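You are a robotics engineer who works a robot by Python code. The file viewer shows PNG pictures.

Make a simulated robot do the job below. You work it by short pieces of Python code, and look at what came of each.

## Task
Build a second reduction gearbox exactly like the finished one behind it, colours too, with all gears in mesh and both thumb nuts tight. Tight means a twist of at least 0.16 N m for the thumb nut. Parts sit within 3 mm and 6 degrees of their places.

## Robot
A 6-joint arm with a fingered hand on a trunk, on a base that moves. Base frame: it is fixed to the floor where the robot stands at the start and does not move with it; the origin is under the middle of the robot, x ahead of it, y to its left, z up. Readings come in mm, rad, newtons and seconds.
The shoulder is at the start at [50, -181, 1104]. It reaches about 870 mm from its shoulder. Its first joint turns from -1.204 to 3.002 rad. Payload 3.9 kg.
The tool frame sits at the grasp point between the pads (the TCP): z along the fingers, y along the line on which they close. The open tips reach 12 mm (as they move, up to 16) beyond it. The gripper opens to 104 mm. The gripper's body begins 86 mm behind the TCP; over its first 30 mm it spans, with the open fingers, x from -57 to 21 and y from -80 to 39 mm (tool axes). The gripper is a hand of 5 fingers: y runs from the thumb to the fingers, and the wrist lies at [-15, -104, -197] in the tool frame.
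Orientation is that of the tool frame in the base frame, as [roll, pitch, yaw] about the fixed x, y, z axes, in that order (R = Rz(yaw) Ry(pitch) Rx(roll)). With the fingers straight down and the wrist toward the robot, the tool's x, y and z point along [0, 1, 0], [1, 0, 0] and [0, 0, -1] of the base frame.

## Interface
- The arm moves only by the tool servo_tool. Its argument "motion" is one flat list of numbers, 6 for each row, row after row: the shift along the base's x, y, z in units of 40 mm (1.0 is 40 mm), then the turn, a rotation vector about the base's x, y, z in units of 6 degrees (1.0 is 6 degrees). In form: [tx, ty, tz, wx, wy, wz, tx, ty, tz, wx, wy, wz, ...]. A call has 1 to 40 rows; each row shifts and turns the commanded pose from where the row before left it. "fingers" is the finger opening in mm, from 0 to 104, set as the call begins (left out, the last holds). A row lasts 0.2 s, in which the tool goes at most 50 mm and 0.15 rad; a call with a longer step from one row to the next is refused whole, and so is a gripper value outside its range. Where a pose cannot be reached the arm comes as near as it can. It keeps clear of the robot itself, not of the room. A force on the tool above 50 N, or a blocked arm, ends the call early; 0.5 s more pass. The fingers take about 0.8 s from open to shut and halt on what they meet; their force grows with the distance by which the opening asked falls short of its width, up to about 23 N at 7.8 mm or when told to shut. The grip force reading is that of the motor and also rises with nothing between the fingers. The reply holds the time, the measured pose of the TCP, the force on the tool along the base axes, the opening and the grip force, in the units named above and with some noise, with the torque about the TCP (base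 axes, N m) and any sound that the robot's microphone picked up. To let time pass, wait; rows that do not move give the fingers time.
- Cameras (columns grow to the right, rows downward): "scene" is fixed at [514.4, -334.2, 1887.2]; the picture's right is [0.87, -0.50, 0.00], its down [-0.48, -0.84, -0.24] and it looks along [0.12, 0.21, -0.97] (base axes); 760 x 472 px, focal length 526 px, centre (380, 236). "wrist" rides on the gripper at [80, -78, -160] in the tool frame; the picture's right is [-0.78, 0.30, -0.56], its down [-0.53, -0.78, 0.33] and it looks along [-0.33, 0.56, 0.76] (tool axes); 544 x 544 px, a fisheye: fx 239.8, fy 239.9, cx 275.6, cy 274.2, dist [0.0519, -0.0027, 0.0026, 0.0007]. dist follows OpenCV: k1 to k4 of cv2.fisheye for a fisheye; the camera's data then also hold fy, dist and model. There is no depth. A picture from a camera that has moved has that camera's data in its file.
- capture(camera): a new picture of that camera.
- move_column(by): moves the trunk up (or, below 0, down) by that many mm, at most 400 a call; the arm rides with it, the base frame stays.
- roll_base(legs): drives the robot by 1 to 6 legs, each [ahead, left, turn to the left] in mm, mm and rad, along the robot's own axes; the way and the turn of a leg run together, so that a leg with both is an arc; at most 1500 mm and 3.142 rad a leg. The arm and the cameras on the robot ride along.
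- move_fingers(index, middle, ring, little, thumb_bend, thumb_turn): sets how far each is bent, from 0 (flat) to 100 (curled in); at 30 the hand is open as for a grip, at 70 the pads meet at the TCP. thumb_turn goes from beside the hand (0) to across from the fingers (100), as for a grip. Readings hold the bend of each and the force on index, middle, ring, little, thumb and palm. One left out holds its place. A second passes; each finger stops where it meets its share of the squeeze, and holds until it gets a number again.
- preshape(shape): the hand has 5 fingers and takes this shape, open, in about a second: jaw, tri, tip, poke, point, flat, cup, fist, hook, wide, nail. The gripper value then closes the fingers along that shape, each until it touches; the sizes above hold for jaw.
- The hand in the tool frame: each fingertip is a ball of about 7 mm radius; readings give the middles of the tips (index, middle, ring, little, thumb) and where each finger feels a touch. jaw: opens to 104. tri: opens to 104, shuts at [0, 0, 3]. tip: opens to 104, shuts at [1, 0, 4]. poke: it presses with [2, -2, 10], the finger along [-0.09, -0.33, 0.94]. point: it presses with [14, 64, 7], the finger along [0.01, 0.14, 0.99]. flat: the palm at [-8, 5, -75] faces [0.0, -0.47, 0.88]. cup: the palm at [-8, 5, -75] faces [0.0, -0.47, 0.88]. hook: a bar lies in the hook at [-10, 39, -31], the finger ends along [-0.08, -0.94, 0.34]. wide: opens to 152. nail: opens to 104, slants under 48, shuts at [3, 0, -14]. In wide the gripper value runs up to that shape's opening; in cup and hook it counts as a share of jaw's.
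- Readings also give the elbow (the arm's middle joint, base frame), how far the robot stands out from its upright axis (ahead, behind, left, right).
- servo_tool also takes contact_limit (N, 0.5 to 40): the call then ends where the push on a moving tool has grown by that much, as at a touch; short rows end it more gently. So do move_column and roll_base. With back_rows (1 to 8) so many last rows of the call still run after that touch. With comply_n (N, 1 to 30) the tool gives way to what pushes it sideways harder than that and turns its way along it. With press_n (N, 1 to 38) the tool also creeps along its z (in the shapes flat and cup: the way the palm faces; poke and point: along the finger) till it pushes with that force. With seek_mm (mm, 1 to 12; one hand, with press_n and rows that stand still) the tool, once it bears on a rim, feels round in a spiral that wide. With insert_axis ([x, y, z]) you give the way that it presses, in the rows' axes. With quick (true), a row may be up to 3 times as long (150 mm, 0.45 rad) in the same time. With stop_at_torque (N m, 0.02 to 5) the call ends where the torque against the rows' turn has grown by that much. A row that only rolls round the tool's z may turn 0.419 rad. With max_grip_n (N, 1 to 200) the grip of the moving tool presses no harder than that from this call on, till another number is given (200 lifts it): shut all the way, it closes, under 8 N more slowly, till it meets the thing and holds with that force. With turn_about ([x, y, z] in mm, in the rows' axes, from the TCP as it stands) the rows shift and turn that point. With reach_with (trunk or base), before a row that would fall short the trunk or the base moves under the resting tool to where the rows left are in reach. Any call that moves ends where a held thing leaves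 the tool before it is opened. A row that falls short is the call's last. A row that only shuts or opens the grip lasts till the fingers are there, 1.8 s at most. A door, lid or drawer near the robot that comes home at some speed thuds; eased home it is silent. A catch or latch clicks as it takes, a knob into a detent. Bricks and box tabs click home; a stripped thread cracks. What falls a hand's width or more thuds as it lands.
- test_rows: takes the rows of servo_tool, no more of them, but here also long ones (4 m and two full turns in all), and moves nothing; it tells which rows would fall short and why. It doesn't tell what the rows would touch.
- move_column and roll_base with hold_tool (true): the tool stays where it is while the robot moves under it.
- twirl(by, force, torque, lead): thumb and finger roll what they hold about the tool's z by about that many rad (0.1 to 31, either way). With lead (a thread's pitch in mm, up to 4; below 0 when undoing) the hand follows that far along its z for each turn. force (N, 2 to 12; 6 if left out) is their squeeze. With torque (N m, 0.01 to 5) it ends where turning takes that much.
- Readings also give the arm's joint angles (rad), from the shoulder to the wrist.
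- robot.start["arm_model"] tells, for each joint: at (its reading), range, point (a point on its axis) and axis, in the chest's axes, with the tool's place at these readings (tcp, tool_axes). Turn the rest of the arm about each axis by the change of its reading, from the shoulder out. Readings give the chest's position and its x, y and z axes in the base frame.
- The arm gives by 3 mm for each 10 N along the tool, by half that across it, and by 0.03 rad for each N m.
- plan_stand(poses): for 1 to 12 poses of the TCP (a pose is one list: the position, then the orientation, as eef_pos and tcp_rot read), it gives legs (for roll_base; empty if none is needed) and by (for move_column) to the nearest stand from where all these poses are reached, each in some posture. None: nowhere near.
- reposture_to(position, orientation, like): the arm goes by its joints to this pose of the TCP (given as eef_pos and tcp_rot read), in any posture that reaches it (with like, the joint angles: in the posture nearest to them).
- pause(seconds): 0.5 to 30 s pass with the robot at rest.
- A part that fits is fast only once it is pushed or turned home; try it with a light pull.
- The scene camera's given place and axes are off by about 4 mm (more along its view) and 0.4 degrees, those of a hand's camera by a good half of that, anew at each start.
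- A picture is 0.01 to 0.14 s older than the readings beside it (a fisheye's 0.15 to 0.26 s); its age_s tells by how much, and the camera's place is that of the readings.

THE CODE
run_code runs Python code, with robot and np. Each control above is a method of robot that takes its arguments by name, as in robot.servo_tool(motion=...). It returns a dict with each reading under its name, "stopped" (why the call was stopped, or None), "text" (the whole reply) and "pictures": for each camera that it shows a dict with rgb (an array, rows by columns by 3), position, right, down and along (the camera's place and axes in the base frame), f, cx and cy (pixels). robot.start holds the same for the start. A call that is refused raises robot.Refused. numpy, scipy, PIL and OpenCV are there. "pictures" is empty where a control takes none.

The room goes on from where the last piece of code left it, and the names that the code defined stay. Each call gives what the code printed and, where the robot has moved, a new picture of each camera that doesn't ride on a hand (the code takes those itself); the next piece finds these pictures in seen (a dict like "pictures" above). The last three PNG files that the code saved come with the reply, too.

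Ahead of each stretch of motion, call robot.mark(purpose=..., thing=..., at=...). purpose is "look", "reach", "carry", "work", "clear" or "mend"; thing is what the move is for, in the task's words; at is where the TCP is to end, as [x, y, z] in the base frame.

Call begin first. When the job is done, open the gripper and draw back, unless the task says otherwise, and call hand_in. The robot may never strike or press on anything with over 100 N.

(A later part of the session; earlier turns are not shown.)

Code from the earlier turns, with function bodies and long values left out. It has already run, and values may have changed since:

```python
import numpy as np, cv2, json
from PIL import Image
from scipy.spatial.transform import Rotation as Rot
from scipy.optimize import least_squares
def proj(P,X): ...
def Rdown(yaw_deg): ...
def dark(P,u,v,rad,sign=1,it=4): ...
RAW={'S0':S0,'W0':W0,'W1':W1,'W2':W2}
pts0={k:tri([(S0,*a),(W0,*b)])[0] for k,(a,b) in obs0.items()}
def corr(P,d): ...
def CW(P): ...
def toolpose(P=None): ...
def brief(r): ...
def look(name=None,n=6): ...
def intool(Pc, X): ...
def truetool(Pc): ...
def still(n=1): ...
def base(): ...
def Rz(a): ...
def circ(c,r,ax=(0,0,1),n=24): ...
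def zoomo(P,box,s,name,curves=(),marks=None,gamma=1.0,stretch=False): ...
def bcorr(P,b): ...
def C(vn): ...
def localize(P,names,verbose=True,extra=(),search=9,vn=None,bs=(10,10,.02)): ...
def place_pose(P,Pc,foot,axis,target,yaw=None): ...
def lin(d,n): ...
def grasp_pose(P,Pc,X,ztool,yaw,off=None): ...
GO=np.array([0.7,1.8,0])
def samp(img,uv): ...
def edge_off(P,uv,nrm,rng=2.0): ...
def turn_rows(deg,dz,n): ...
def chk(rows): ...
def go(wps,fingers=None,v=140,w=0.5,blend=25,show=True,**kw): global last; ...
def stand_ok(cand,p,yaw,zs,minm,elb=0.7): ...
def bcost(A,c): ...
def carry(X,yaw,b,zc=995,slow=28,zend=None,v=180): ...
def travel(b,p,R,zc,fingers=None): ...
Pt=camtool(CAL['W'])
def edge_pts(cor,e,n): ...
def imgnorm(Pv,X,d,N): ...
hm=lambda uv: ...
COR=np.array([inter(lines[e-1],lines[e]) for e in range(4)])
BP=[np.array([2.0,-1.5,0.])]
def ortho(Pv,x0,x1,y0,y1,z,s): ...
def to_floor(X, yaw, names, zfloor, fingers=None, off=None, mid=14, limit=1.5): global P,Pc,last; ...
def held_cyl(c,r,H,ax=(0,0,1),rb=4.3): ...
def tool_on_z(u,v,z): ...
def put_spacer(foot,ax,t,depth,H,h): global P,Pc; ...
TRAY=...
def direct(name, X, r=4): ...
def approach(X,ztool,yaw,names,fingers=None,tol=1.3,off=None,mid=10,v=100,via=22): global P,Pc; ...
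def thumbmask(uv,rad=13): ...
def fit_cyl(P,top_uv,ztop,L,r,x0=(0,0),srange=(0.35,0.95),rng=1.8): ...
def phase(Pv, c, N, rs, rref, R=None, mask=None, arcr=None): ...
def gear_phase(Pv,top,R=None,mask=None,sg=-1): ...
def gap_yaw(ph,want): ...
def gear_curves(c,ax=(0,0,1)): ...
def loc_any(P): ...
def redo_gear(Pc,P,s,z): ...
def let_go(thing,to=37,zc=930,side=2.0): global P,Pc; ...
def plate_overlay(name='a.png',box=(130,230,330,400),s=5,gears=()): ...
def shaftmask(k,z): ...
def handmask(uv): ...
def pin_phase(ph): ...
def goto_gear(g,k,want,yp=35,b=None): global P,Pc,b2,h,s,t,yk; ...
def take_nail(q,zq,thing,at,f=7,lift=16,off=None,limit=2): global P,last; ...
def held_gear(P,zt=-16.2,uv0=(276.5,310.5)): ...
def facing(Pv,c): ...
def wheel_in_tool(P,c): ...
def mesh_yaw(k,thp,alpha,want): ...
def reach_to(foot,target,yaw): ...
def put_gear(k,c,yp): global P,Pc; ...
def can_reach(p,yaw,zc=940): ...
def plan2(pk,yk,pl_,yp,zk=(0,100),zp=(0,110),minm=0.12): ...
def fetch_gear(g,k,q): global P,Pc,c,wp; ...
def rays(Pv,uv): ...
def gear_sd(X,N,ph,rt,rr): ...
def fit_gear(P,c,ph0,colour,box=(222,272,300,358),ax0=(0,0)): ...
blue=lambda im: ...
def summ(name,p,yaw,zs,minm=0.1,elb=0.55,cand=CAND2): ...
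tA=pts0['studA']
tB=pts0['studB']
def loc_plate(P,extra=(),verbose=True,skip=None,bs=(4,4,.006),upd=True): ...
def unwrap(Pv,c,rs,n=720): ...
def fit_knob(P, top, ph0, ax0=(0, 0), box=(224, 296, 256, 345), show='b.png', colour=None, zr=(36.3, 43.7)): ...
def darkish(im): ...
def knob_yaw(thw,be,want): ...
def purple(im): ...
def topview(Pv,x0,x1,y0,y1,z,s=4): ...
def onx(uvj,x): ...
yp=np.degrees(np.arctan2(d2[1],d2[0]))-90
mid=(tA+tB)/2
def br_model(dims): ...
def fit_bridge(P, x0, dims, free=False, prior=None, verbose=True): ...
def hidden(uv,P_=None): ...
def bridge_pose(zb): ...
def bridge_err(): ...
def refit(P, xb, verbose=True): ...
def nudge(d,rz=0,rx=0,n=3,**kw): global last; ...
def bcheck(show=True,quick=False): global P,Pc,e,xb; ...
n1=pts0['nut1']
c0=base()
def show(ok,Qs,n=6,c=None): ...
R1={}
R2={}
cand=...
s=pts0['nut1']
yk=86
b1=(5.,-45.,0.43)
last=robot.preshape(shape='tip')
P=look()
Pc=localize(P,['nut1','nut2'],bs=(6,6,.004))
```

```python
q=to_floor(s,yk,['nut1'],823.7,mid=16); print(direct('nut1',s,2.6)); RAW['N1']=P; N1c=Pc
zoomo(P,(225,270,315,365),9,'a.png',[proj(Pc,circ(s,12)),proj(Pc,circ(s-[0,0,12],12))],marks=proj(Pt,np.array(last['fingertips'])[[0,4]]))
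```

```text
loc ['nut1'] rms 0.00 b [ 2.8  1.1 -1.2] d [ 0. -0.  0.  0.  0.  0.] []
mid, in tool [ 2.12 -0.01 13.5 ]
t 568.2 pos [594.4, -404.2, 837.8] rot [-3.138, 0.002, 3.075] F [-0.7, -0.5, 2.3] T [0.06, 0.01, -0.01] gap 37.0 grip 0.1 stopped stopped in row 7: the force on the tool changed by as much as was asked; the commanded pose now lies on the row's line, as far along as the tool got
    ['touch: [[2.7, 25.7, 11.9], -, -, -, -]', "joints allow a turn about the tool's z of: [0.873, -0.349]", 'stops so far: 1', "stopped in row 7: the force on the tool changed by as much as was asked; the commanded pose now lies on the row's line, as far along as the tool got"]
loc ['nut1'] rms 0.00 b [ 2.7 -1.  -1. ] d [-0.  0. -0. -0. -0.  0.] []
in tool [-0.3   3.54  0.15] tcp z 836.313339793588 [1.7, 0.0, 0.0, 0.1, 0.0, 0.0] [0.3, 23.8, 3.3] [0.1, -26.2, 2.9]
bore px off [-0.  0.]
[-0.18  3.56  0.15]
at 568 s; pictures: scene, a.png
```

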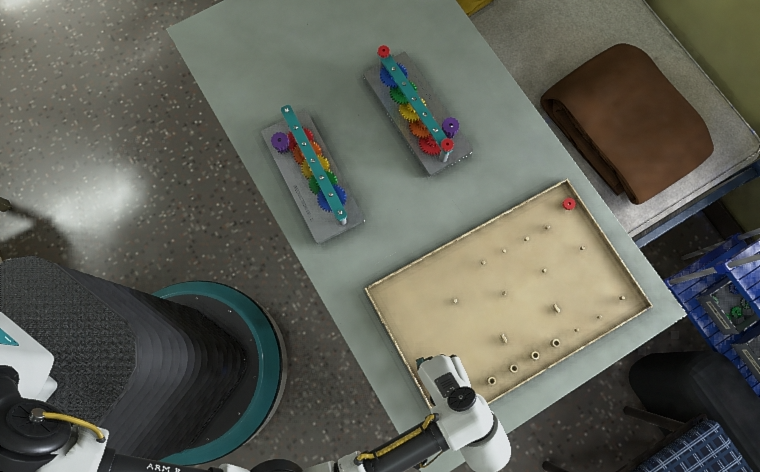

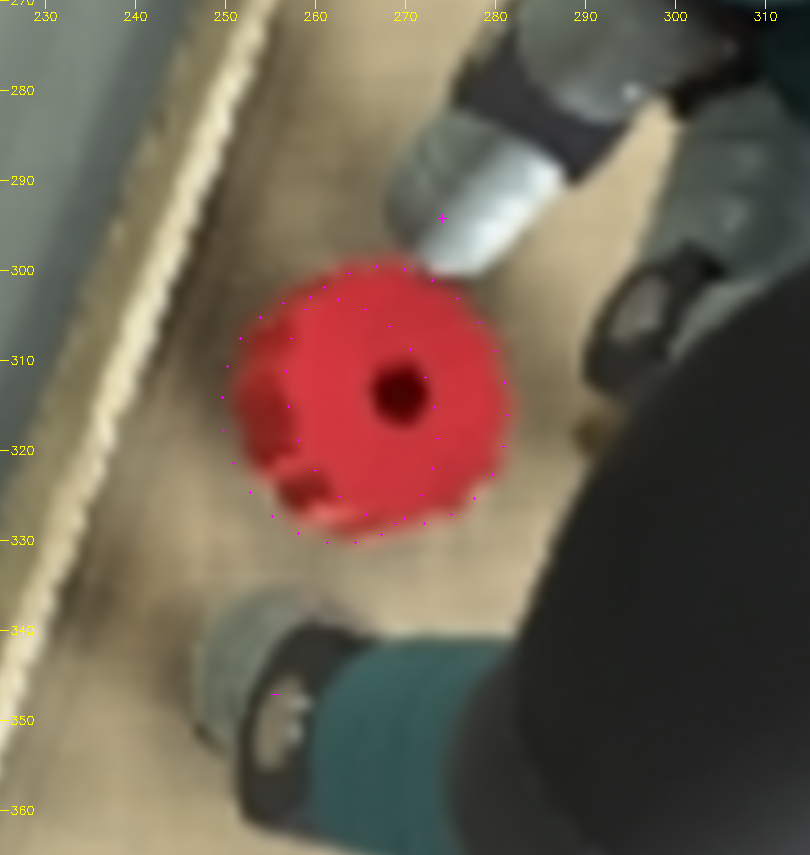

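```python
def held_nut(P,uv0=(269,315),zt=0.0,show=True):
    uv=dark(P,*uv0,3.2); uv=dark(P,*uv,3.2); c=tool_on_z(*uv,zt); print('nut bore',np.round(uv,1),c); return c,uv
p0,R0=toolpose(P); d=R0@np.r_[q[:2]-GO[:2],0]+[0,0,0.3]
last=robot.servo_tool(motion=lin(d,1)+still(3),fingers=0,max_grip_n=6); brief(last); print(last['fingertips'],last['finger forces'])
robot.mark(purpose='carry',thing='thumb nut',at=[float(tB[0]),float(tB[1]),924.])
p0,R0=toolpose(); go([(p0+[0,0,20],R0)],v=35); print(last['fingertips'],last['finger forces'])
P=look(n=10); c,uv=held_nut(P); RAW['N2']=P
zoomo(P,(225,270,315,365),9,'a.png',held_cyl(c,12,10,rb=2.8),marks=proj(Pt,np.array(last['fingertips'])[[0,4]]))
```

```text
t 569.5 pos [596.1, -402.7, 836.7] rot [-3.138, 0.002, 3.075] F [0.2, -0.4, 1.3] T [0.05, 0.03, -0.01] gap 19.0 grip 6.2 stopped None
    ['mean force: [-0.16, 0.52, 1.69]', 'touch: [[0.3, 11.7, 4.1], -, -, -, [1.0, -14.6, 2.6]]', "joints allow a turn about the tool's z of: [0.873, -0.349]", 'stops so far: 1']
[[0.8, 14.6, 3.1], [-9.6, -4.5, -50.5], [-24.8, -7.2, -59.5], [-36.1, -8.3, -64.9], [1.6, -19.6, 3.0]] [7.9, 0.0, 0.0, 0.0, 6.5, 0.1]
t 570.8 pos [596.7, -402.6, 856.6] rot [-3.137, 0.002, 3.075] F [-0.8, -0.1, 0.7] T [-0.02, -0.01, 0.03] gap 18.1 grip 6.3 stopped None
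    ['touch: [[1.1, 11.7, 4.1], -, -, -, [0.7, -14.1, 2.5]]', "joints allow a turn about the tool's z of: [0.698, -0.524]", 'stops so far: 1']
[[0.8, 14.6, 3.1], [-9.2, -1.8, -59.2], [-25.4, -5.2, -64.8], [-36.6, -5.8, -69.6], [1.6, -19.6, 3.0]] [6.4, 0.0, 0.0, 0.0, 6.4, 0.1]
nut bore [267.3 317.3] [ 0.62 -0.21  0.  ]
at 571 s; pictures: scene, a.png
```

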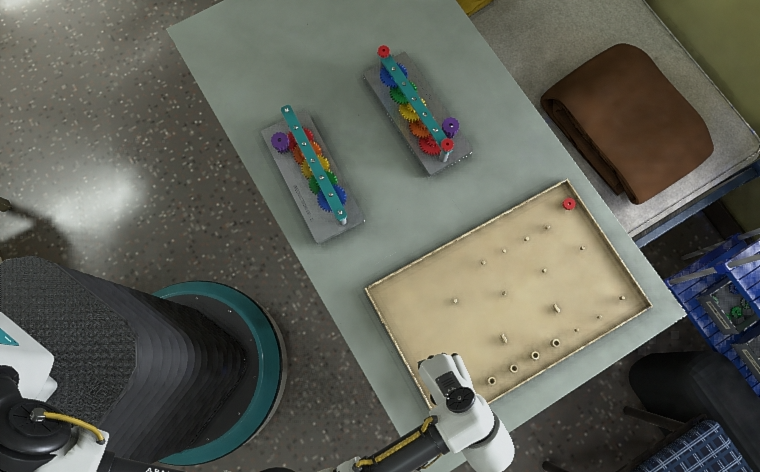

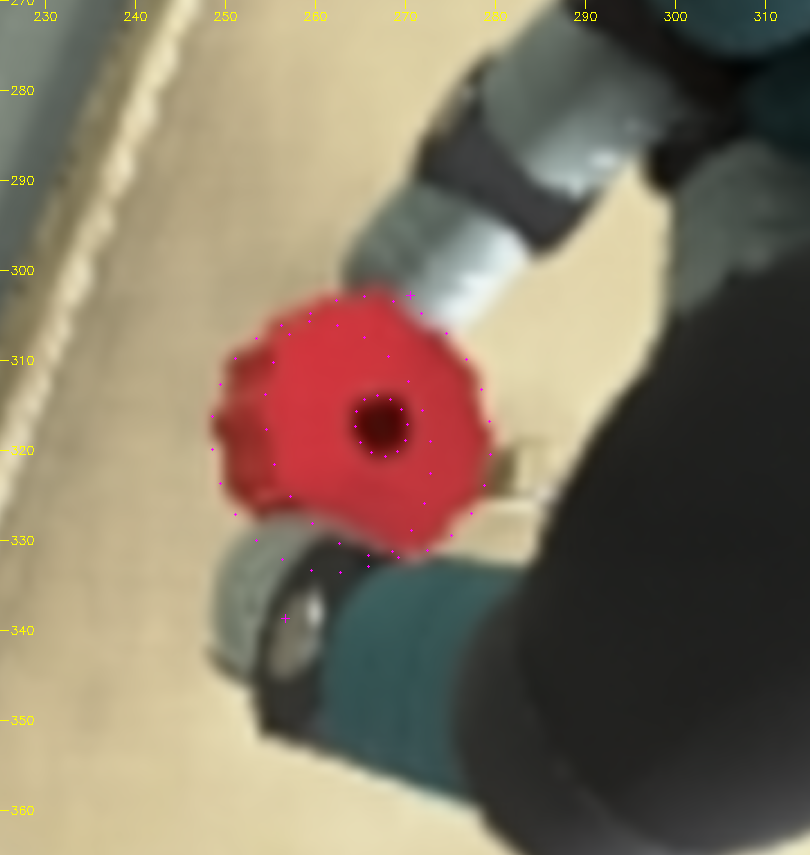

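```python
TRAY.remove('nut1')
def sat_skip(uv):
    col=samp(P['rgb'].astype(float),uv); return (col.max(1)-col.min(1))/(col.max(1)+1)>0.22
carry(tB,50,None,zc=950,slow=0,v=150)
print(last['fingertips'],last['finger forces'],last['joint angles'])
BP[0]=np.array([2.5,-1.2,0.]); P=look(n=10); Pc=loc_plate(P,skip=sat_skip); c,uv=held_nut(P,uv); RAW['N3']=P; N3c=Pc
print(intool(Pc,tB))
zoomo(P,(185,240,305,365),8,'a.png',held_cyl(c,12,10,rb=2.8)+[proj(Pc,circ(pts0[n],2.5,n=10)) for n in ('studB','t5','t4')]+[proj(Pc,circ(np.r_[tB[:2],904.5],3.4,n=10))],marks=Pc['edges'])
```

```text
t 575.2 pos [600.8, -44.6, 948.4] rot [-3.14, -0.003, 2.447] F [-1.0, -0.4, -1.1] T [0.02, -0.01, 0.02] gap 15.6 grip 6.5 stopped None
    ['touch: [[0.0, 10.0, 5.4], -, -, -, [1.6, -12.0, 3.0]]', "joints allow a turn about the tool's z of: [2.094, -0.873]", 'stops so far: 1']
[[0.6, 15.8, 5.4], [-9.3, -2.4, -58.9], [-25.3, -4.3, -65.7], [-37.2, -5.5, -70.1], [-0.1, -19.5, 3.0]] [6.2, 0.0, 0.1, 0.0, 6.3, 0.0] [0.555, 0.208, 0.0, 1.847, 0.48, -1.738, -0.264]
plate inliers [9, 36, 20, 0] rms 0.16 b [ 1.8 -3.4 -0.4] d [ 0.4 -0.2 -0.6  1.8  0.4  1.3]
nut bore [267.4 316.7] [0.72 0.27 0.  ]
[[ 1.87  1.18 37.35]]
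at 575 s; pictures: scene, a.png
```

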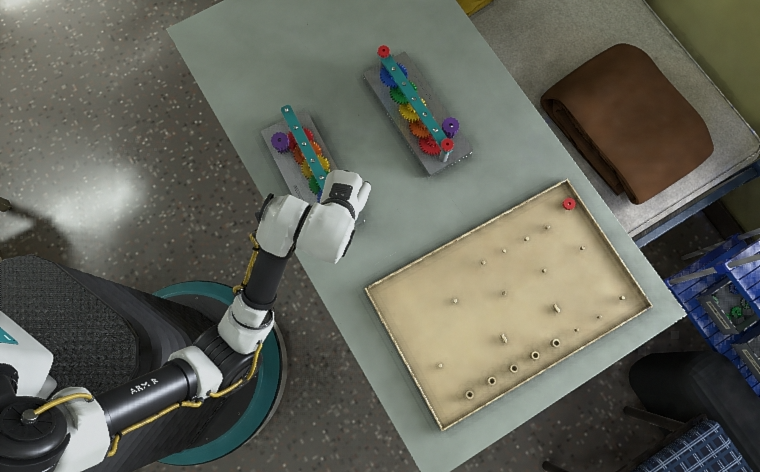

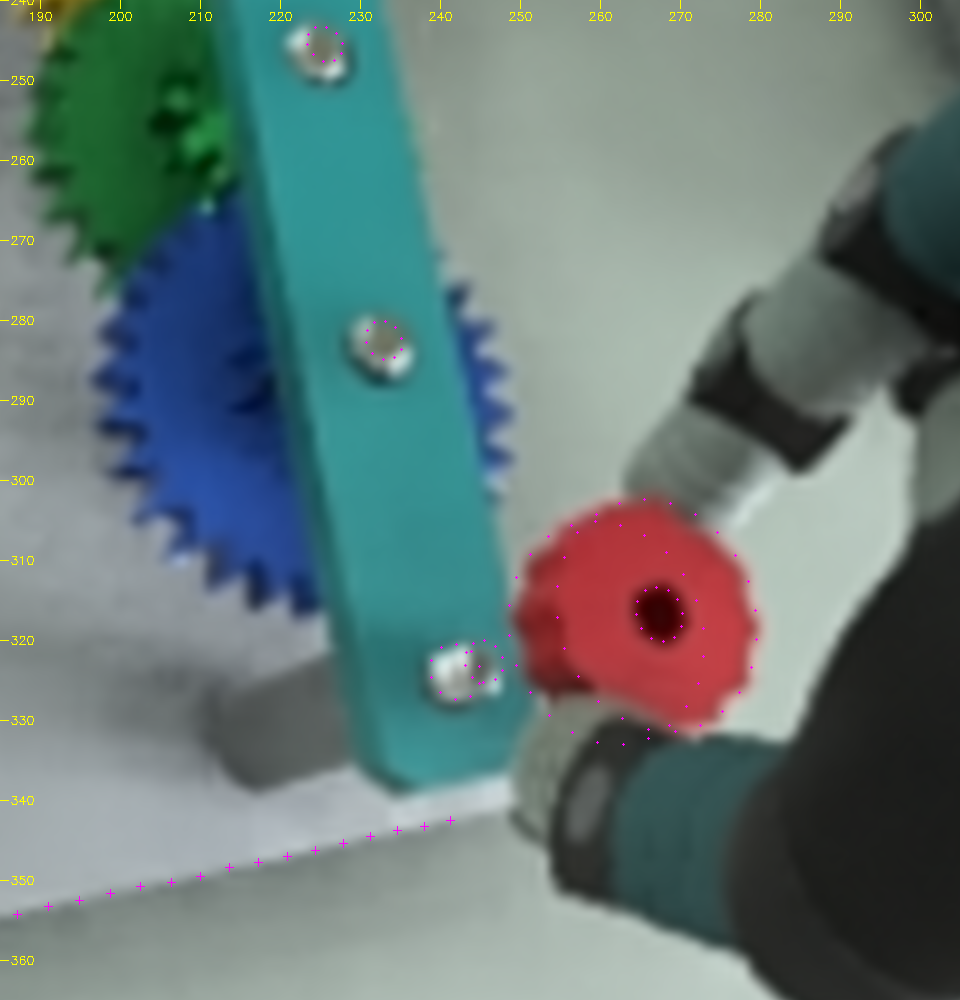

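```python
def fit_nut(P,x0,H=10.,r=12.1,free=False,show=None,zs=0.7):
    # x: top centre, tilt x, tilt y (tool frame)
    Pv=dict(Pt); Pv['rgb']=P['rgb']; x=np.r_[x0,H,r,2.9]
    fa=facing(Pt,x[:3]); a1=np.radians(np.r_[np.arange(-48,50,5),np.arange(-42+180,50+180,5)]); a2=np.radians(fa+np.arange(-15,80,4)); a3=np.radians(np.arange(0,360,22.5))
    def pts(x):
        R=Rot.from_rotvec([-x[4],x[3],0]).as_matrix(); X=[];D=[];N=[]
        for aa,rr_,z in ((a1,x[6],0),(a2,x[6],x[5]),(a3,x[7],0)):
            e_=np.c_[np.cos(aa),np.sin(aa),0*aa]; X.append(rr_*e_+[0,0,z]); N.append(e_); D.append(np.c_[-e_[:,1],e_[:,0],0*aa])
        return np.vstack(X)@R.T+x[:3],np.vstack(D)@R.T,np.vstack(N)@R.T
    for rng in (1.8,1.4,1.4):
        X,D,N=pts(x); uv_,n=imgnorm(Pv,X,D,N); t_,gm,ok=edge_off(Pv,uv_,n,rng); ok&=gm>5; ok&=~((uv_[:,1]>326)&(uv_[:,0]<268)); tg=uv_+t_[:,None]*n
        def f(y):
            r_=((proj(Pv,pts(y)[0])-tg)*n).sum(1)[ok]/0.35; r_=np.sign(r_)*np.sqrt(np.log1p(r_*r_))
            return np.r_[r_,(y[2]-x0[2])/zs,(y[3:5]-x0[3:5])/(0.002 if free else 0.1),(y[5:7]-[H,r])/(2 if free else 0.01),(y[7]-2.9)/0.3]
        x=least_squares(f,x,x_scale=[1,1,1,.02,.02,1,1,1]).x
    ax=Rot.from_rotvec([-x[4],x[3],0]).as_matrix()[:,2]
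    print('nut top',x[:3].round(2),'tilt',np.degrees(x[3:5]).round(1),'dims',x[5:].round(2),'n',ok.sum(),'foot',(x[:3]+12.5*ax).round(2))
    o=zoomo(P,(240,295,288,340),11,show,[proj(Pv,pts(x)[0])],marks=tg[ok])
    return x[:3],ax,x[5:7],o
_,_,nd,o1=fit_nut(RAW['N1'],np.array([-0.2,3.5,0.15,0,0]),free=True,zs=0.05)
_,_,_,o2=fit_nut(RAW['N2'],np.array([0.6,-0.2,0,0,0]),*nd)
top,ax,_,o3=fit_nut(P,np.array([0.7,0.3,0,0,0]),*nd)
Image.fromarray(np.hstack([o1,o2,o3])).save('a.png')
```

```text
nut top [0.07 3.79 0.15] tilt [ 0. -0.] dims [ 8.89 12.1   2.94] n 79 foot [ 0.07  3.78 12.65]
nut top [0.73 0.24 0.38] tilt [ 0.1 -2.8] dims [ 8.89 12.1   2.95] n 71 foot [ 0.76 -0.37 12.87]
nut top [0.18 0.94 1.05] tilt [-0.9 -5.6] dims [ 8.89 12.1   3.03] n 71 foot [-0.01 -0.27 13.49]
at 575 s; pictures: a.png
```

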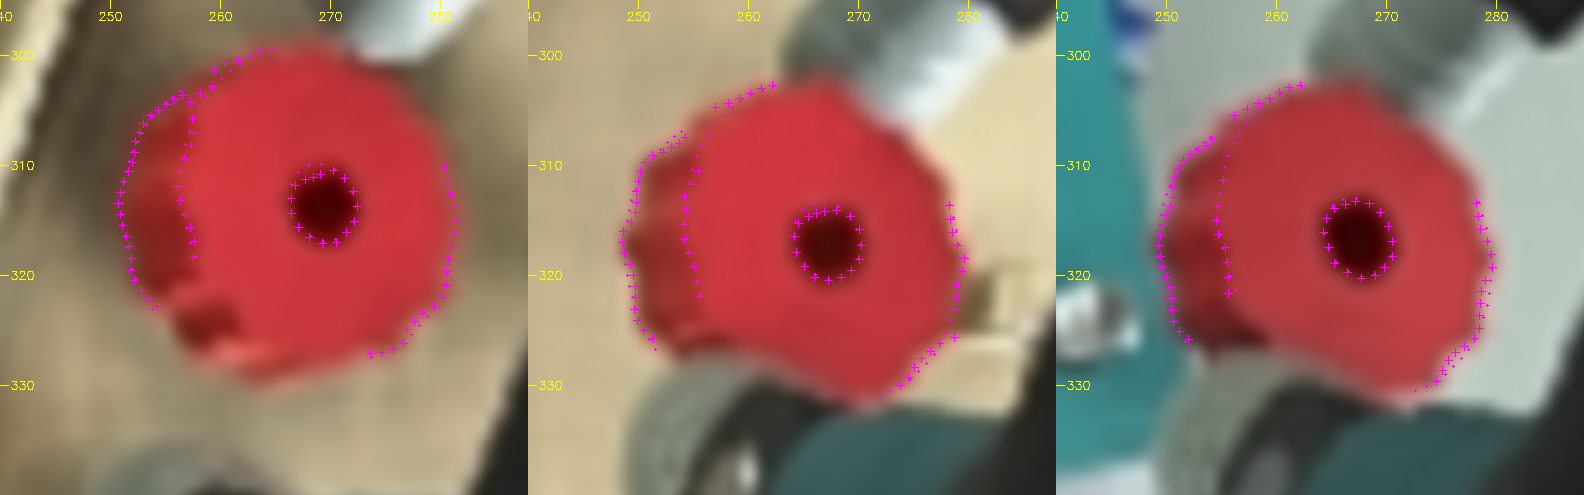

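```python
ax=np.array([-0.01,-0.08,1.]); ax/=np.linalg.norm(ax); top=tool_on_z(*uv,0.5); foot=top+12.5*ax
pc,Rw=place_pose(P,Pc,foot,ax,tB+[0,0,4.5]); go([(pc,Rw)],v=40,w=0.2)
P=look(n=10); ex=[]
Pc=loc_plate(P,skip=sat_skip)
top2,ax2,_,o3=fit_nut(P,np.r_[top,0,-0.08],*nd); c,uv=held_nut(P,uv,0.5); foot=c+12.5*ax
pt,Rt=truetool(Pc); print('foot-stud',pt+Rt@foot-tB,'axis',(100*Rt@ax2).round(1),last['fingertips'])
zoomo(P,(195,230,305,365),8,'a.png',held_cyl(c,12,9,ax,rb=2.8)+[proj(Pc,circ(pts0[n],2.5,n=10)) for n in ('studB','t5','t4')]+[proj(Pc,circ(np.r_[tB[:2],840.5],8))],marks=Pc['edges'])
```

```text
t 576.6 pos [601.4, -41.9, 930.3] rot [3.059, -0.005, 2.45] F [0.0, 0.7, -1.5] T [0.03, -0.02, 0.01] gap 15.6 grip 5.7 stopped None
    ['touch: [[-0.5, 10.8, 4.9], -, -, -, [0.9, -13.4, 3.6]]', "joints allow a turn about the tool's z of: [2.094, -1.047]", 'stops so far: 1']
plate inliers [7, 37, 16, 0] rms 0.16 b [ 2.1 -1.7 -0.6] d [-0.1  0.   0.1 -0.2  0.1 -0.2]
nut top [0.09 0.93 1.17] tilt [-0.2 -5. ] dims [ 8.89 12.1   3.03] n 71 foot [ 0.06 -0.15 13.62]
nut bore [267.4 316.7] [0.49 0.51 0.5 ]
foot-stud [-0.6   1.09  5.16] axis [  -0.5   -0.3 -100. ] [[0.6, 15.8, 5.4], [-9.3, -2.4, -58.9], [-25.3, -4.3, -65.7], [-37.2, -5.5, -70.1], [-0.1, -19.5, 3.0]]
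at 577 s; pictures: scene, a.png
```

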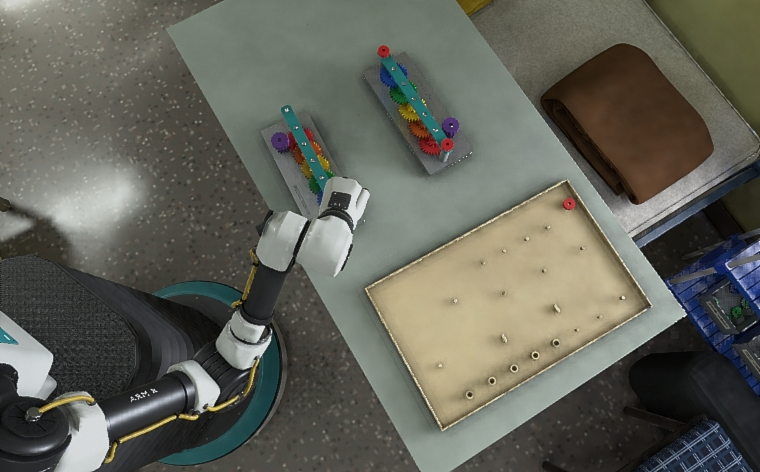

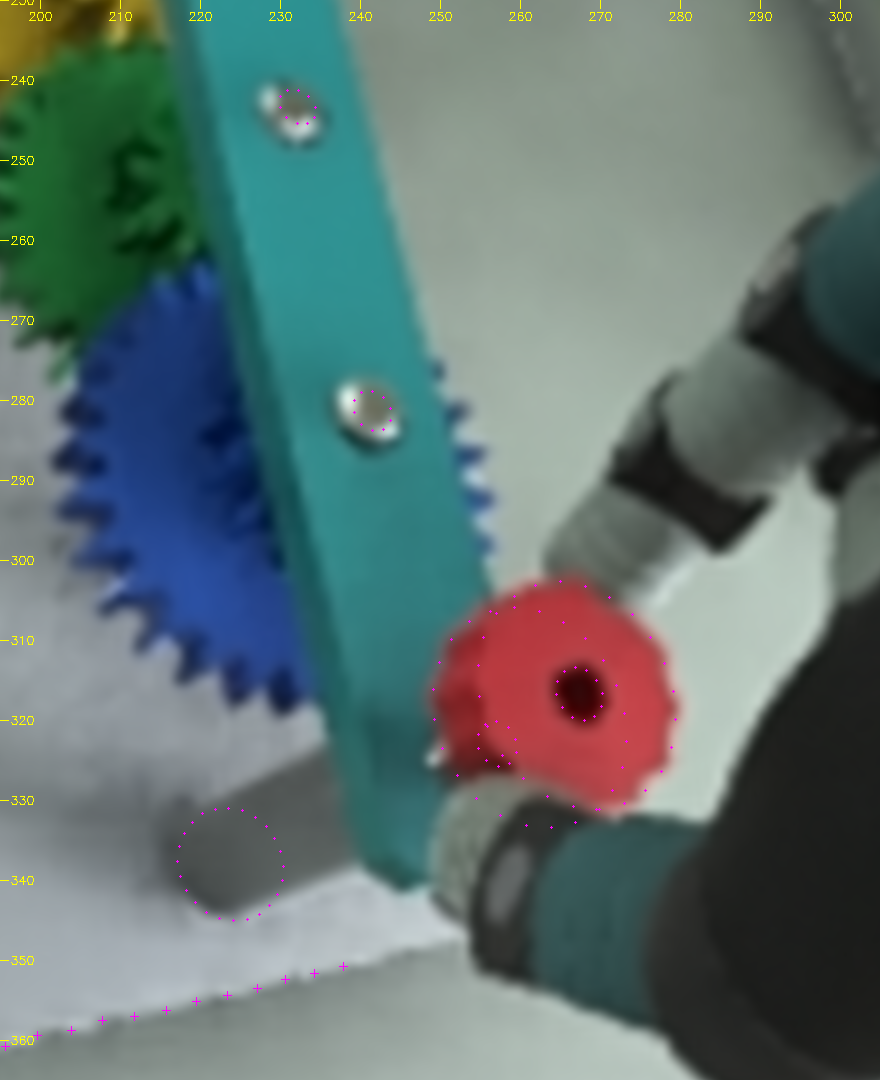

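```python
p0,R0=toolpose(); rows=lin([0.6,-1.2,-2.5],2)+lin([0,0,-9],7); assert chk(rows)
last=robot.servo_tool(motion=rows,contact_limit=2.0); brief(last); print('down',p0-toolpose()[0],last['finger forces'],last['fingertips'])
def nut_state(t_,show='a.png'):
    global P,Pc,uv,top,ax
    P=look(n=10); Pc=loc_plate(P,skip=sat_skip); uv=dark(P,*uv,3.2); uv=dark(P,*uv,3.2); pt,Rt=truetool(Pc)
    # height of the nut's top if it sits on the stud's axis
    o=Pc['position']; d=rays(Pc,[uv])[0]; k_=((t_[:2]-o[:2])@d[:2])/(d[:2]@d[:2]); X=o+k_*d
    top,ax,_,o3=fit_nut(P,np.r_[tool_on_z(*uv,intool(Pc,X)[0][2]),ax[0],ax[1]],*nd,zs=1.5)
    print('on axis: top z %.1f, side miss %.2f'%(X[2],np.hypot(*(X[:2]-t_[:2]))),'| fit top',(pt+Rt@top-np.r_[t_[:2],0]).round(2),'axis',(100*Rt@ax).round(1),'| stud in tool',intool(Pc,X)[0].round(2))
    o1=zoomo(P,(215,270,305,355),495/85,None,[proj(Pc,circ(pts0[n],2.5,n=10)) for n in ('t5','t4','t1')])
    if show: Image.fromarray(np.hstack([o1[:495],o3[:495]])).save(show)
    return X
X=nut_state(tB)
```

```text
t 578.6 pos [601.4, -42.1, 921.5] rot [3.063, -0.008, 2.449] F [-2.5, 1.0, -2.5] T [-0.02, 0.04, 0.02] gap 14.7 grip 5.9 stopped stopped in row 7: the force on the tool changed by as much as was asked; the commanded pose now lies on the row's line, as far along as the tool got
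    ['touch: [[-0.1, 11.5, 3.8], -, -, -, [2.1, -12.6, 4.3]]', "joints allow a turn about the tool's z of: [2.269, -1.047]", 'stops so far: 1', "stopped in row 7: the force on the tool changed by as much as was asked; the commanded pose now lies on the row's line, as far along as the tool got"]
down [-1.99  0.74  8.45] [6.2, 0.1, 0.0, 0.1, 6.6, 0.0] [[0.0, 14.8, 4.7], [-9.3, -2.4, -58.9], [-25.3, -4.3, -65.7], [-37.2, -5.5, -70.1], [1.1, -19.3, 3.8]]
plate inliers [6, 38, 16, 3] rms 0.18 b [ 1.3 -2.   0.6] d [-0.3  0.2  0.4 -1.1 -0.4 -0.8]
nut top [1.37 0.26 1.26] tilt [-0.6 -9. ] dims [ 8.89 12.1   3.02] n 72 foot [ 1.24 -1.7  13.61]
on axis: top z 919.4, side miss 0.03 | fit top [ -0.44   0.22 919.92] axis [ -4.9  -6.3 -99.7] | stud in tool [0.91 0.35 1.78]
at 579 s; pictures: scene, a.png
```

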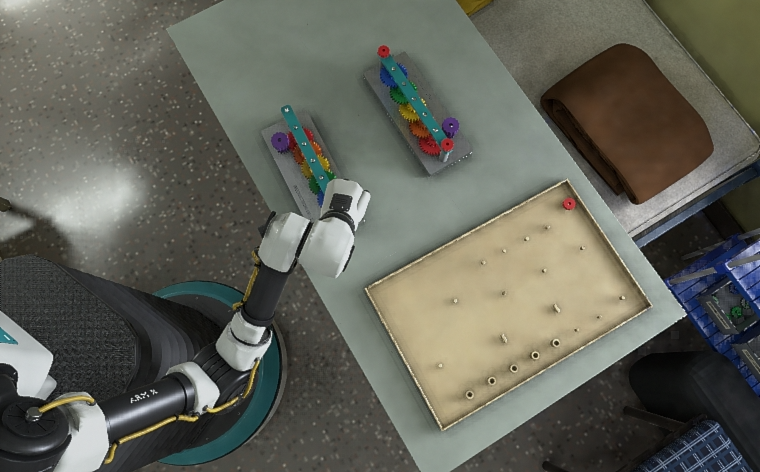

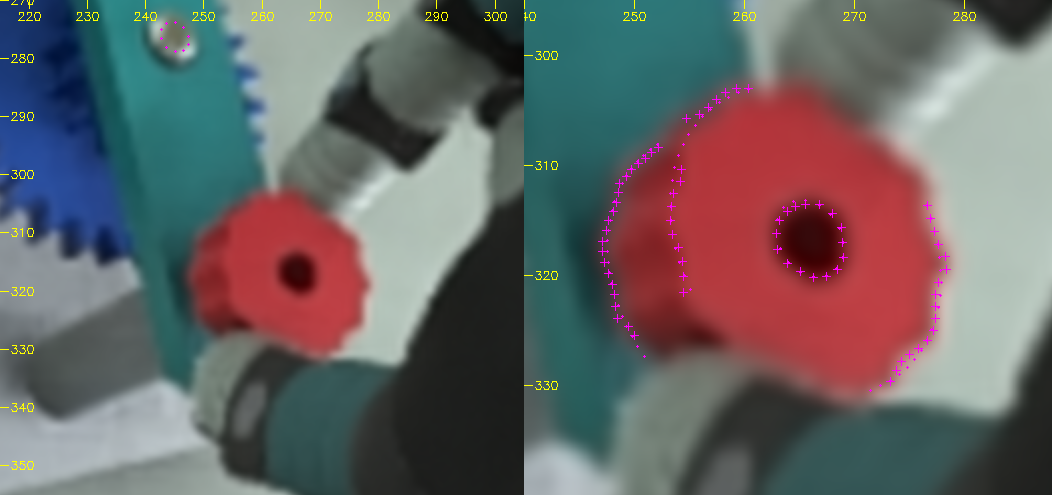

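```python
robot.mark(purpose='work',thing='thumb nut',at=[float(tB[0]),float(tB[1]),918.])
GT=np.array([0.8,0.8,0.])
pc,Rw=grasp_pose(P,Pc,np.r_[tB[:2],919.7],1.0,32,GT); print(pc-toolpose()[0]); go([(pc,Rw)],v=20,w=0.3); print(last['fingertips'],last['finger forces'])
X=nut_state(tB,'b.png')
```

```text
[-0.66 -0.17 -0.45]
t 580.2 pos [600.4, -44.8, 924.6] rot [3.139, 0.005, 2.122] F [0.8, -0.6, 0.1] T [-0.01, 0.0, -0.03] gap 15.7 grip 5.6 stopped None
    ['touch: [[-0.3, 11.3, 4.8], -, -, -, [0.8, -12.9, 2.8]]', "joints allow a turn about the tool's z of: [1.92, -1.396]", 'stops so far: 1']
[[0.0, 14.8, 4.7], [-9.3, -2.4, -58.9], [-25.3, -4.3, -65.7], [-37.2, -5.5, -70.1], [0.6, -18.9, 2.4]] [7.0, 0.0, 0.1, 0.1, 6.5, 0.0]
plate inliers [9, 26, 14, 1] rms 0.27 b [ 2.3 -3.2 -9.7] d [-0.2  0.1  0.3 -1.1 -0.1  0.8]
nut top [-0.08  0.53  1.01] tilt [ 1.6 -5.3] dims [ 8.89 12.1   3.04] n 73 foot [ 0.27 -0.62 13.46]
on axis: top z 924.2, side miss 2.27 | fit top [  0.53  -2.3  922.59] axis [ -9.   -2.5 -99.6] | stud in tool [ 0.57 -0.35 -0.62]
at 580 s; pictures: scene, b.png
```

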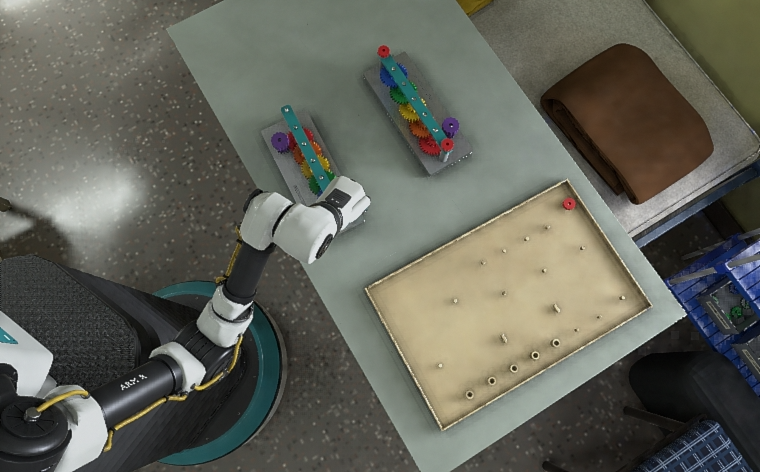

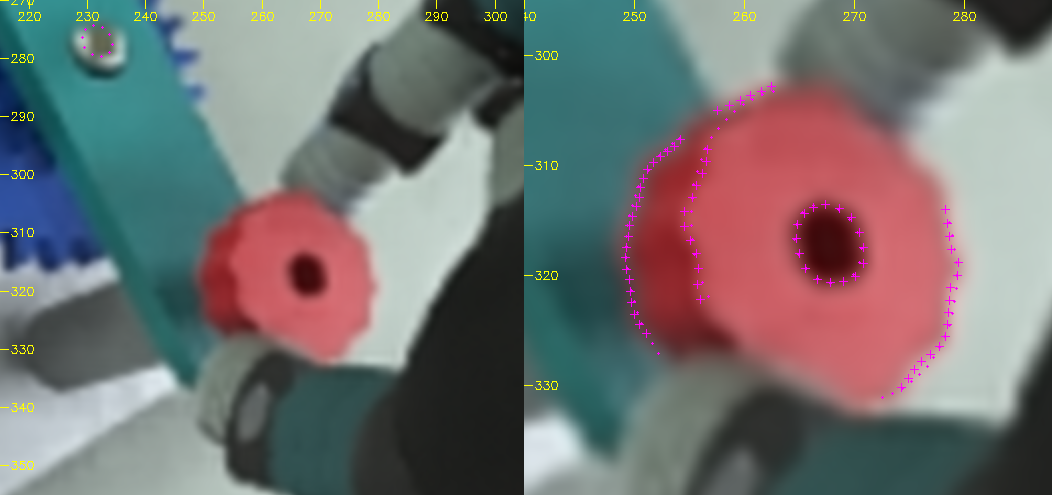

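```python
RB=Rz(np.radians(yp+90)); CB=np.r_[mid[:2],904.5]
def loc_br(P,verbose=True,b0=None):
    P0=CW(P); b=BP[0].copy() if b0 is None else np.array(b0,float); cam=lambda x: bcorr(corr(P0,x[3:]),x[:3]); x=np.r_[b,np.zeros(6)]
    cp=(cam(x)['position']-CB)@RB; X=[];D=[];N=[]
    for sgn in (1,-1):
        z=-8 if cp[1]*sgn>11 else 0
        for xx in np.arange(-125,126,4.): X.append([xx,sgn*10.95,z]); D.append([1,0,0]); N.append([0,sgn,0])
        z=-8 if cp[0]*sgn>134.6 else 0
        for yy in np.arange(-4,4.1,2): X.append([sgn*134.65,yy,z]); D.append([0,1,0]); N.append([sgn,0,0])
    X=np.array(X)@RB.T+CB; D=np.array(D)@RB.T; N=np.array(N)@RB.T; nb=len(X)
    E=[edge_pts(COR,e,[22,44,22,44][e]) for e in range(4)]
    X=np.vstack([X]+[e[0] for e in E]); N=np.vstack([N]+[np.tile(e[1],(len(e[0]),1)) for e in E]); D=np.vstack([D]+[np.tile(e[2],(len(e[0]),1)) for e in E]); isb=np.arange(len(X))<nb
    img=P['rgb'].astype(float); teal=lambda uv:(lambda c_:(np.minimum(c_[:,1],c_[:,2])-c_[:,0])/(c_.max(1)+10))(samp(img,uv))
    for rng,fs in ((4,1.0),(2.2,0.5),(1.2,0.3),(1.0,0.3)):
        Pv=cam(x); uv_,n=imgnorm(Pv,X,D,N); t_,gm,ok=edge_off(P,uv_,n,rng); tg=uv_+t_[:,None]*n; ok&=(gm>6)&~hm(uv_)&(np.hypot(uv_[:,0]-275.6,uv_[:,1]-274.2)<240)
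        ok&=np.where(isb,(teal(tg-1.5*n)>0.2)&(teal(tg+1.5*n)<0.12),~sat_skip(tg)&~sat_skip(tg+2*n)&~sat_skip(tg-2*n))
        def f(x):
            r=(((proj(cam(x),X[ok])-tg[ok])*n[ok]).sum(1))/fs; r=np.sign(r)*np.sqrt(np.log1p(r*r))*0.8
            return np.concatenate([r,(x[:3]-b)/[4,4,.006],x[3:]/[.7,.7,.7,.002,.002,.002]])
        x=least_squares(f,x,x_scale=[1,1,.003,1,1,1,.003,.003,.003]).x
    Pv=cam(x); rr=((proj(Pv,X)-tg)*n).sum(1); good=ok&(np.abs(rr)<0.5)
    if verbose: print('bridge/plate inliers',int((good&isb).sum()),int((good&~isb).sum()),'of',int(ok.sum()),'rms %.2f'%np.sqrt((rr[good]**2).mean()),'b',(x[:3]*[1,1,1e3]).round(1),'d',(x[3:]*[1,1,1,1e3,1e3,1e3]).round(1))
    Pv['edges']=tg[good]; return Pv
def nut_state(t_,show='a.png',new=True):
    global P,Pc,uv,top,ax
    if new: P=look(n=10)
    Pc=loc_br(P); uv=dark(P,*uv,3.2); uv=dark(P,*uv,3.2); pt,Rt=truetool(Pc)
    o=Pc['position']; d=rays(Pc,[uv])[0]; k_=((t_[:2]-o[:2])@d[:2])/(d[:2]@d[:2]); X=o+k_*d
    top,ax,_,o3=fit_nut(P,np.r_[tool_on_z(*uv,intool(Pc,X)[0][2]),0,0],*nd,zs=1.5)
    print('on axis: top z %.1f, side miss %.2f'%(X[2],np.hypot(*(X[:2]-t_[:2]))),'| fit top',(pt+Rt@top-np.r_[t_[:2],0]).round(2),'axis',(100*Rt@ax).round(1),'| nut in tool',intool(Pc,X)[0].round(2),'tcp',pt.round(1))
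    o1=zoomo(P,(130,180,330,380),495/200*1.6,None,[proj(Pc,circ(pts0[n],2.5,n=10)) for n in ('t5','t4','t3','t2','t1')]+[proj(Pc,circ(np.r_[t_[:2],917],12))],marks=Pc['edges'])
    if show: Image.fromarray(np.hstack([o1[:792],np.vstack([o3,np.zeros((792-len(o3),o3.shape[1],3),np.uint8)])])).save(show)
    return X
BP[0]=np.array([1.8,-2.2,0.]); X=nut_state(tB)
```

```text
bridge/plate inliers 83 58 of 146 rms 0.17 b [ 2.2 -1.6  3.8] d [ 0.3 -0.2 -0.4 -2.  -0.1 -2. ]
nut top [0.02 0.42 0.8 ] tilt [ 1.8 -4.1] dims [ 8.89 12.1   3.01] n 74 foot [ 0.41 -0.48 13.27]
on axis: top z 925.5, side miss 1.48 | fit top [  0.84  -1.55 923.72] axis [ -7.5  -1.5 -99.7] | nut in tool [ 0.74 -0.53 -1.  ] tcp [602.9 -46.5 924.5]
at 580 s; pictures: a.png
```

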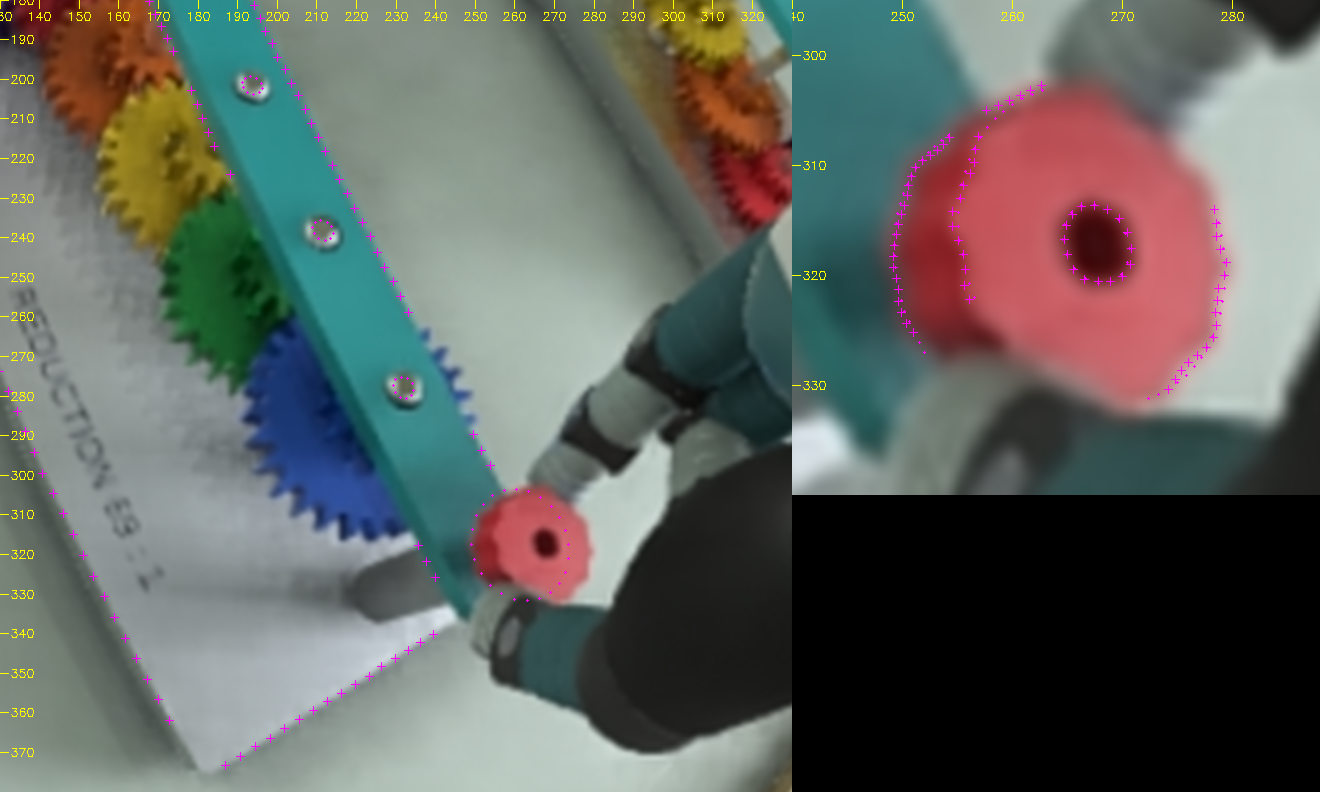

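```python
p0,R0=toolpose(); rows=lin([-0.4,1.8,0],1)+still(1)+[float(x) for x in turn_rows(-12,-1.0,4)]+still(2); assert chk(rows)
last=robot.servo_tool(motion=rows,press_n=2.5); brief(last); print('moved',toolpose()[0]-p0,last['finger forces'],last['fingertips'])
X=nut_state(tB)
```

```text
t 582.1 pos [601.5, -43.1, 918.9] rot [3.141, 0.001, 1.917] F [2.1, -0.2, 2.3] T [0.03, 0.02, -0.01] gap 18.6 grip 6.0 stopped None
    ['mean force: [0.81, -0.84, 3.05]', 'touch: [[-0.1, 8.8, 3.9], -, -, -, [0.2, -14.6, 2.7]]', "joints allow a turn about the tool's z of: [1.571, -1.571]", 'stops so far: 1']
moved [ 0.78  1.93 -3.82] [8.1, 0.0, 0.1, 0.0, 6.4, 0.0] [[1.4, 14.9, 4.4], [-9.3, -2.4, -58.9], [-25.3, -4.3, -65.7], [-37.2, -5.5, -70.1], [-0.8, -19.4, 3.3]]
bridge/plate inliers 83 61 of 146 rms 0.16 b [ 1.1 -1.4 -0.2] d [ 0.2 -0.1 -0.3 -1.3  0.6 -1.2]
nut top [-0.44 -0.44 -0.21] tilt [-0.3 -2.9] dims [ 8.89 12.1   3.01] n 74 foot [-0.5  -1.08 12.27]
on axis: top z 920.6, side miss 0.15 | fit top [ -0.22   0.08 920.85] axis [ -4.7  -2.4 -99.9] | nut in tool [-0.7  -0.37  0.02] tcp [602.4 -44.  920.6]
at 582 s; pictures: scene, a.png
```

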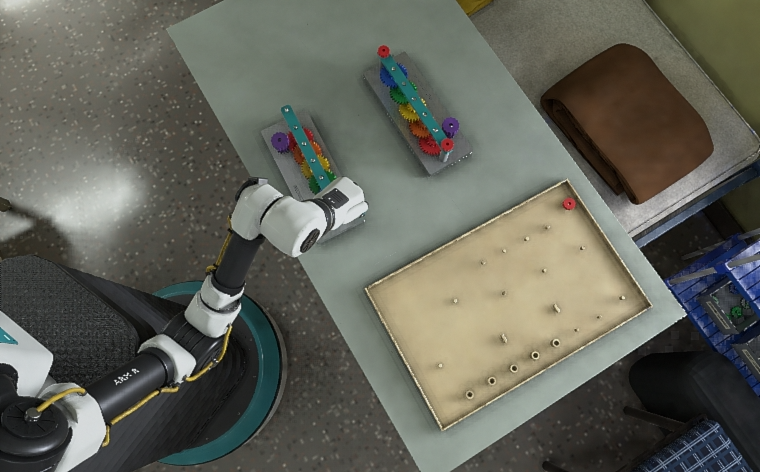

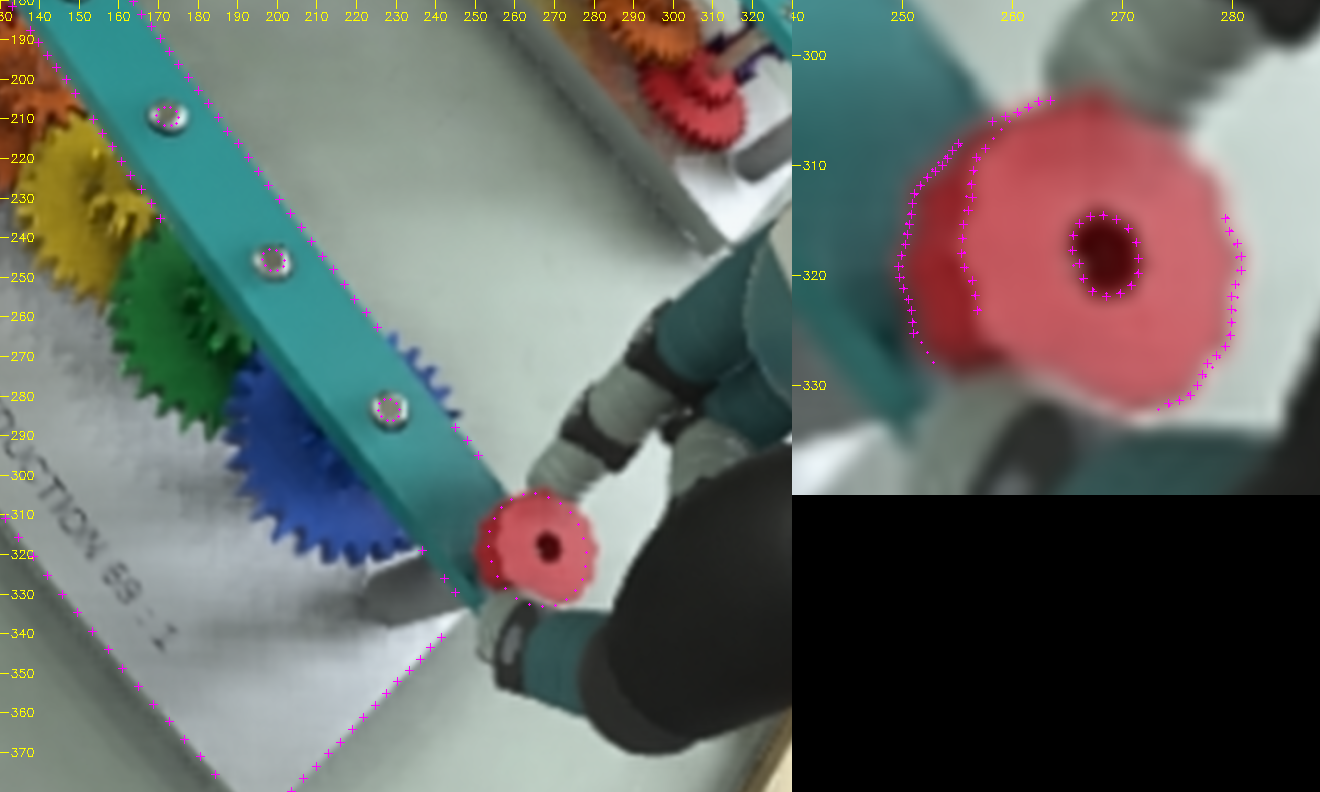

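```python
last=robot.twirl(by=19,force=6,torque=0.22,lead=1.0); print(last['text'])
X=nut_state(tB)
```

```text
Traceback (most recent call last):
  File "code180", line 2, in <module>
    last=robot.twirl(by=19,force=6,torque=0.22,lead=1.0); print(last['text'])
Refused: the controller broke the call off; the robot may have moved
at 670 s; pictures: scene
```

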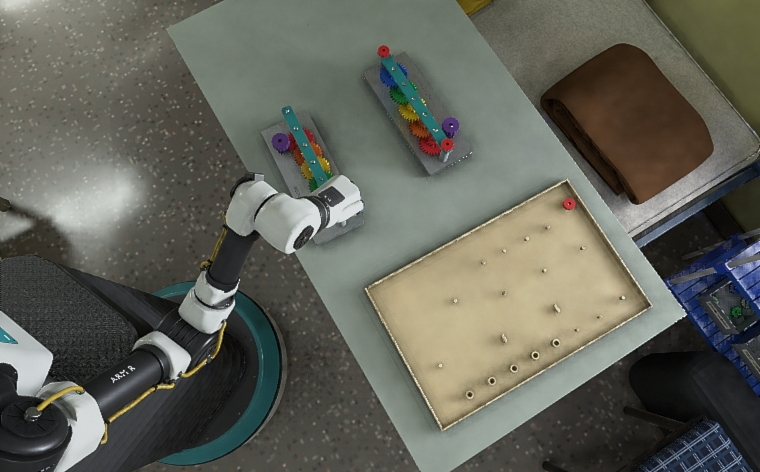

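```python
last=robot.pause(seconds=0.5); print(last['text'])
X=nut_state(tB)
```

```text
clock: 670.1
eef_pos: [594.9, -33.4, 915.8]
tcp_rot: [3.14, -0.01, 1.873]
ft_force: [-4.7, 1.0, 0.3]
mean force: [-2.83, 1.26, 0.43]
ft_torque: [0.01, 0.03, -0.02]
finger_gap: 7.9
grasp_force: 9.2
shape: tip
bend: [73.0, 97.0, 99.0, 100.0, 65.0, 100.0]
finger forces: [0.0, 0.0, 0.0, 0.1, 0.0, 0.0]
fingertips: [[6.1, -4.1, -0.8], [-7.5, -3.1, -54.4], [-25.0, -5.7, -60.6], [-37.3, -6.8, -67.1], [1.4, -11.8, 2.0]]
joint angles: [0.469, -0.035, 0.0, 1.829, -0.099, -1.613, 0.091]
elbow: [247.3, -125.5, 944.5]
trunk travel left (down, up): [-337.0, 120.0]
robot x, y, heading: [7.6, -50.6, 0.429]
stands out: [584.0, 315.0, 284.0, 295.0]
chest position: [-11.0, -58.1, 1232.2]
chest axes: [[0.9102, 0.4122, -0.0402], [-0.4125, 0.911, 0.0013], [0.0371, 0.0154, 0.9992]]
stops so far: 1
bridge/plate inliers 74 64 of 146 rms 0.18 b [3.3 2.2 6.7] d [ 0.4 -0.4 -0.7 -2.2 -0.3 -2.6]
nut top [-11.11   1.92  24.92] tilt [-1.1 -4.3] dims [ 8.89 12.1   2.81] n 19 foot [-11.36   0.98  37.38]
on axis: top z 892.5, side miss 1.16 | fit top [  1.09   2.17 893.11] axis [ -6.9  -3.3 -99.7] | nut in tool [-12.08   1.08  25.48] tcp [598.3 -32.8 918.1]
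at 670 s; pictures: scene, a.png
```

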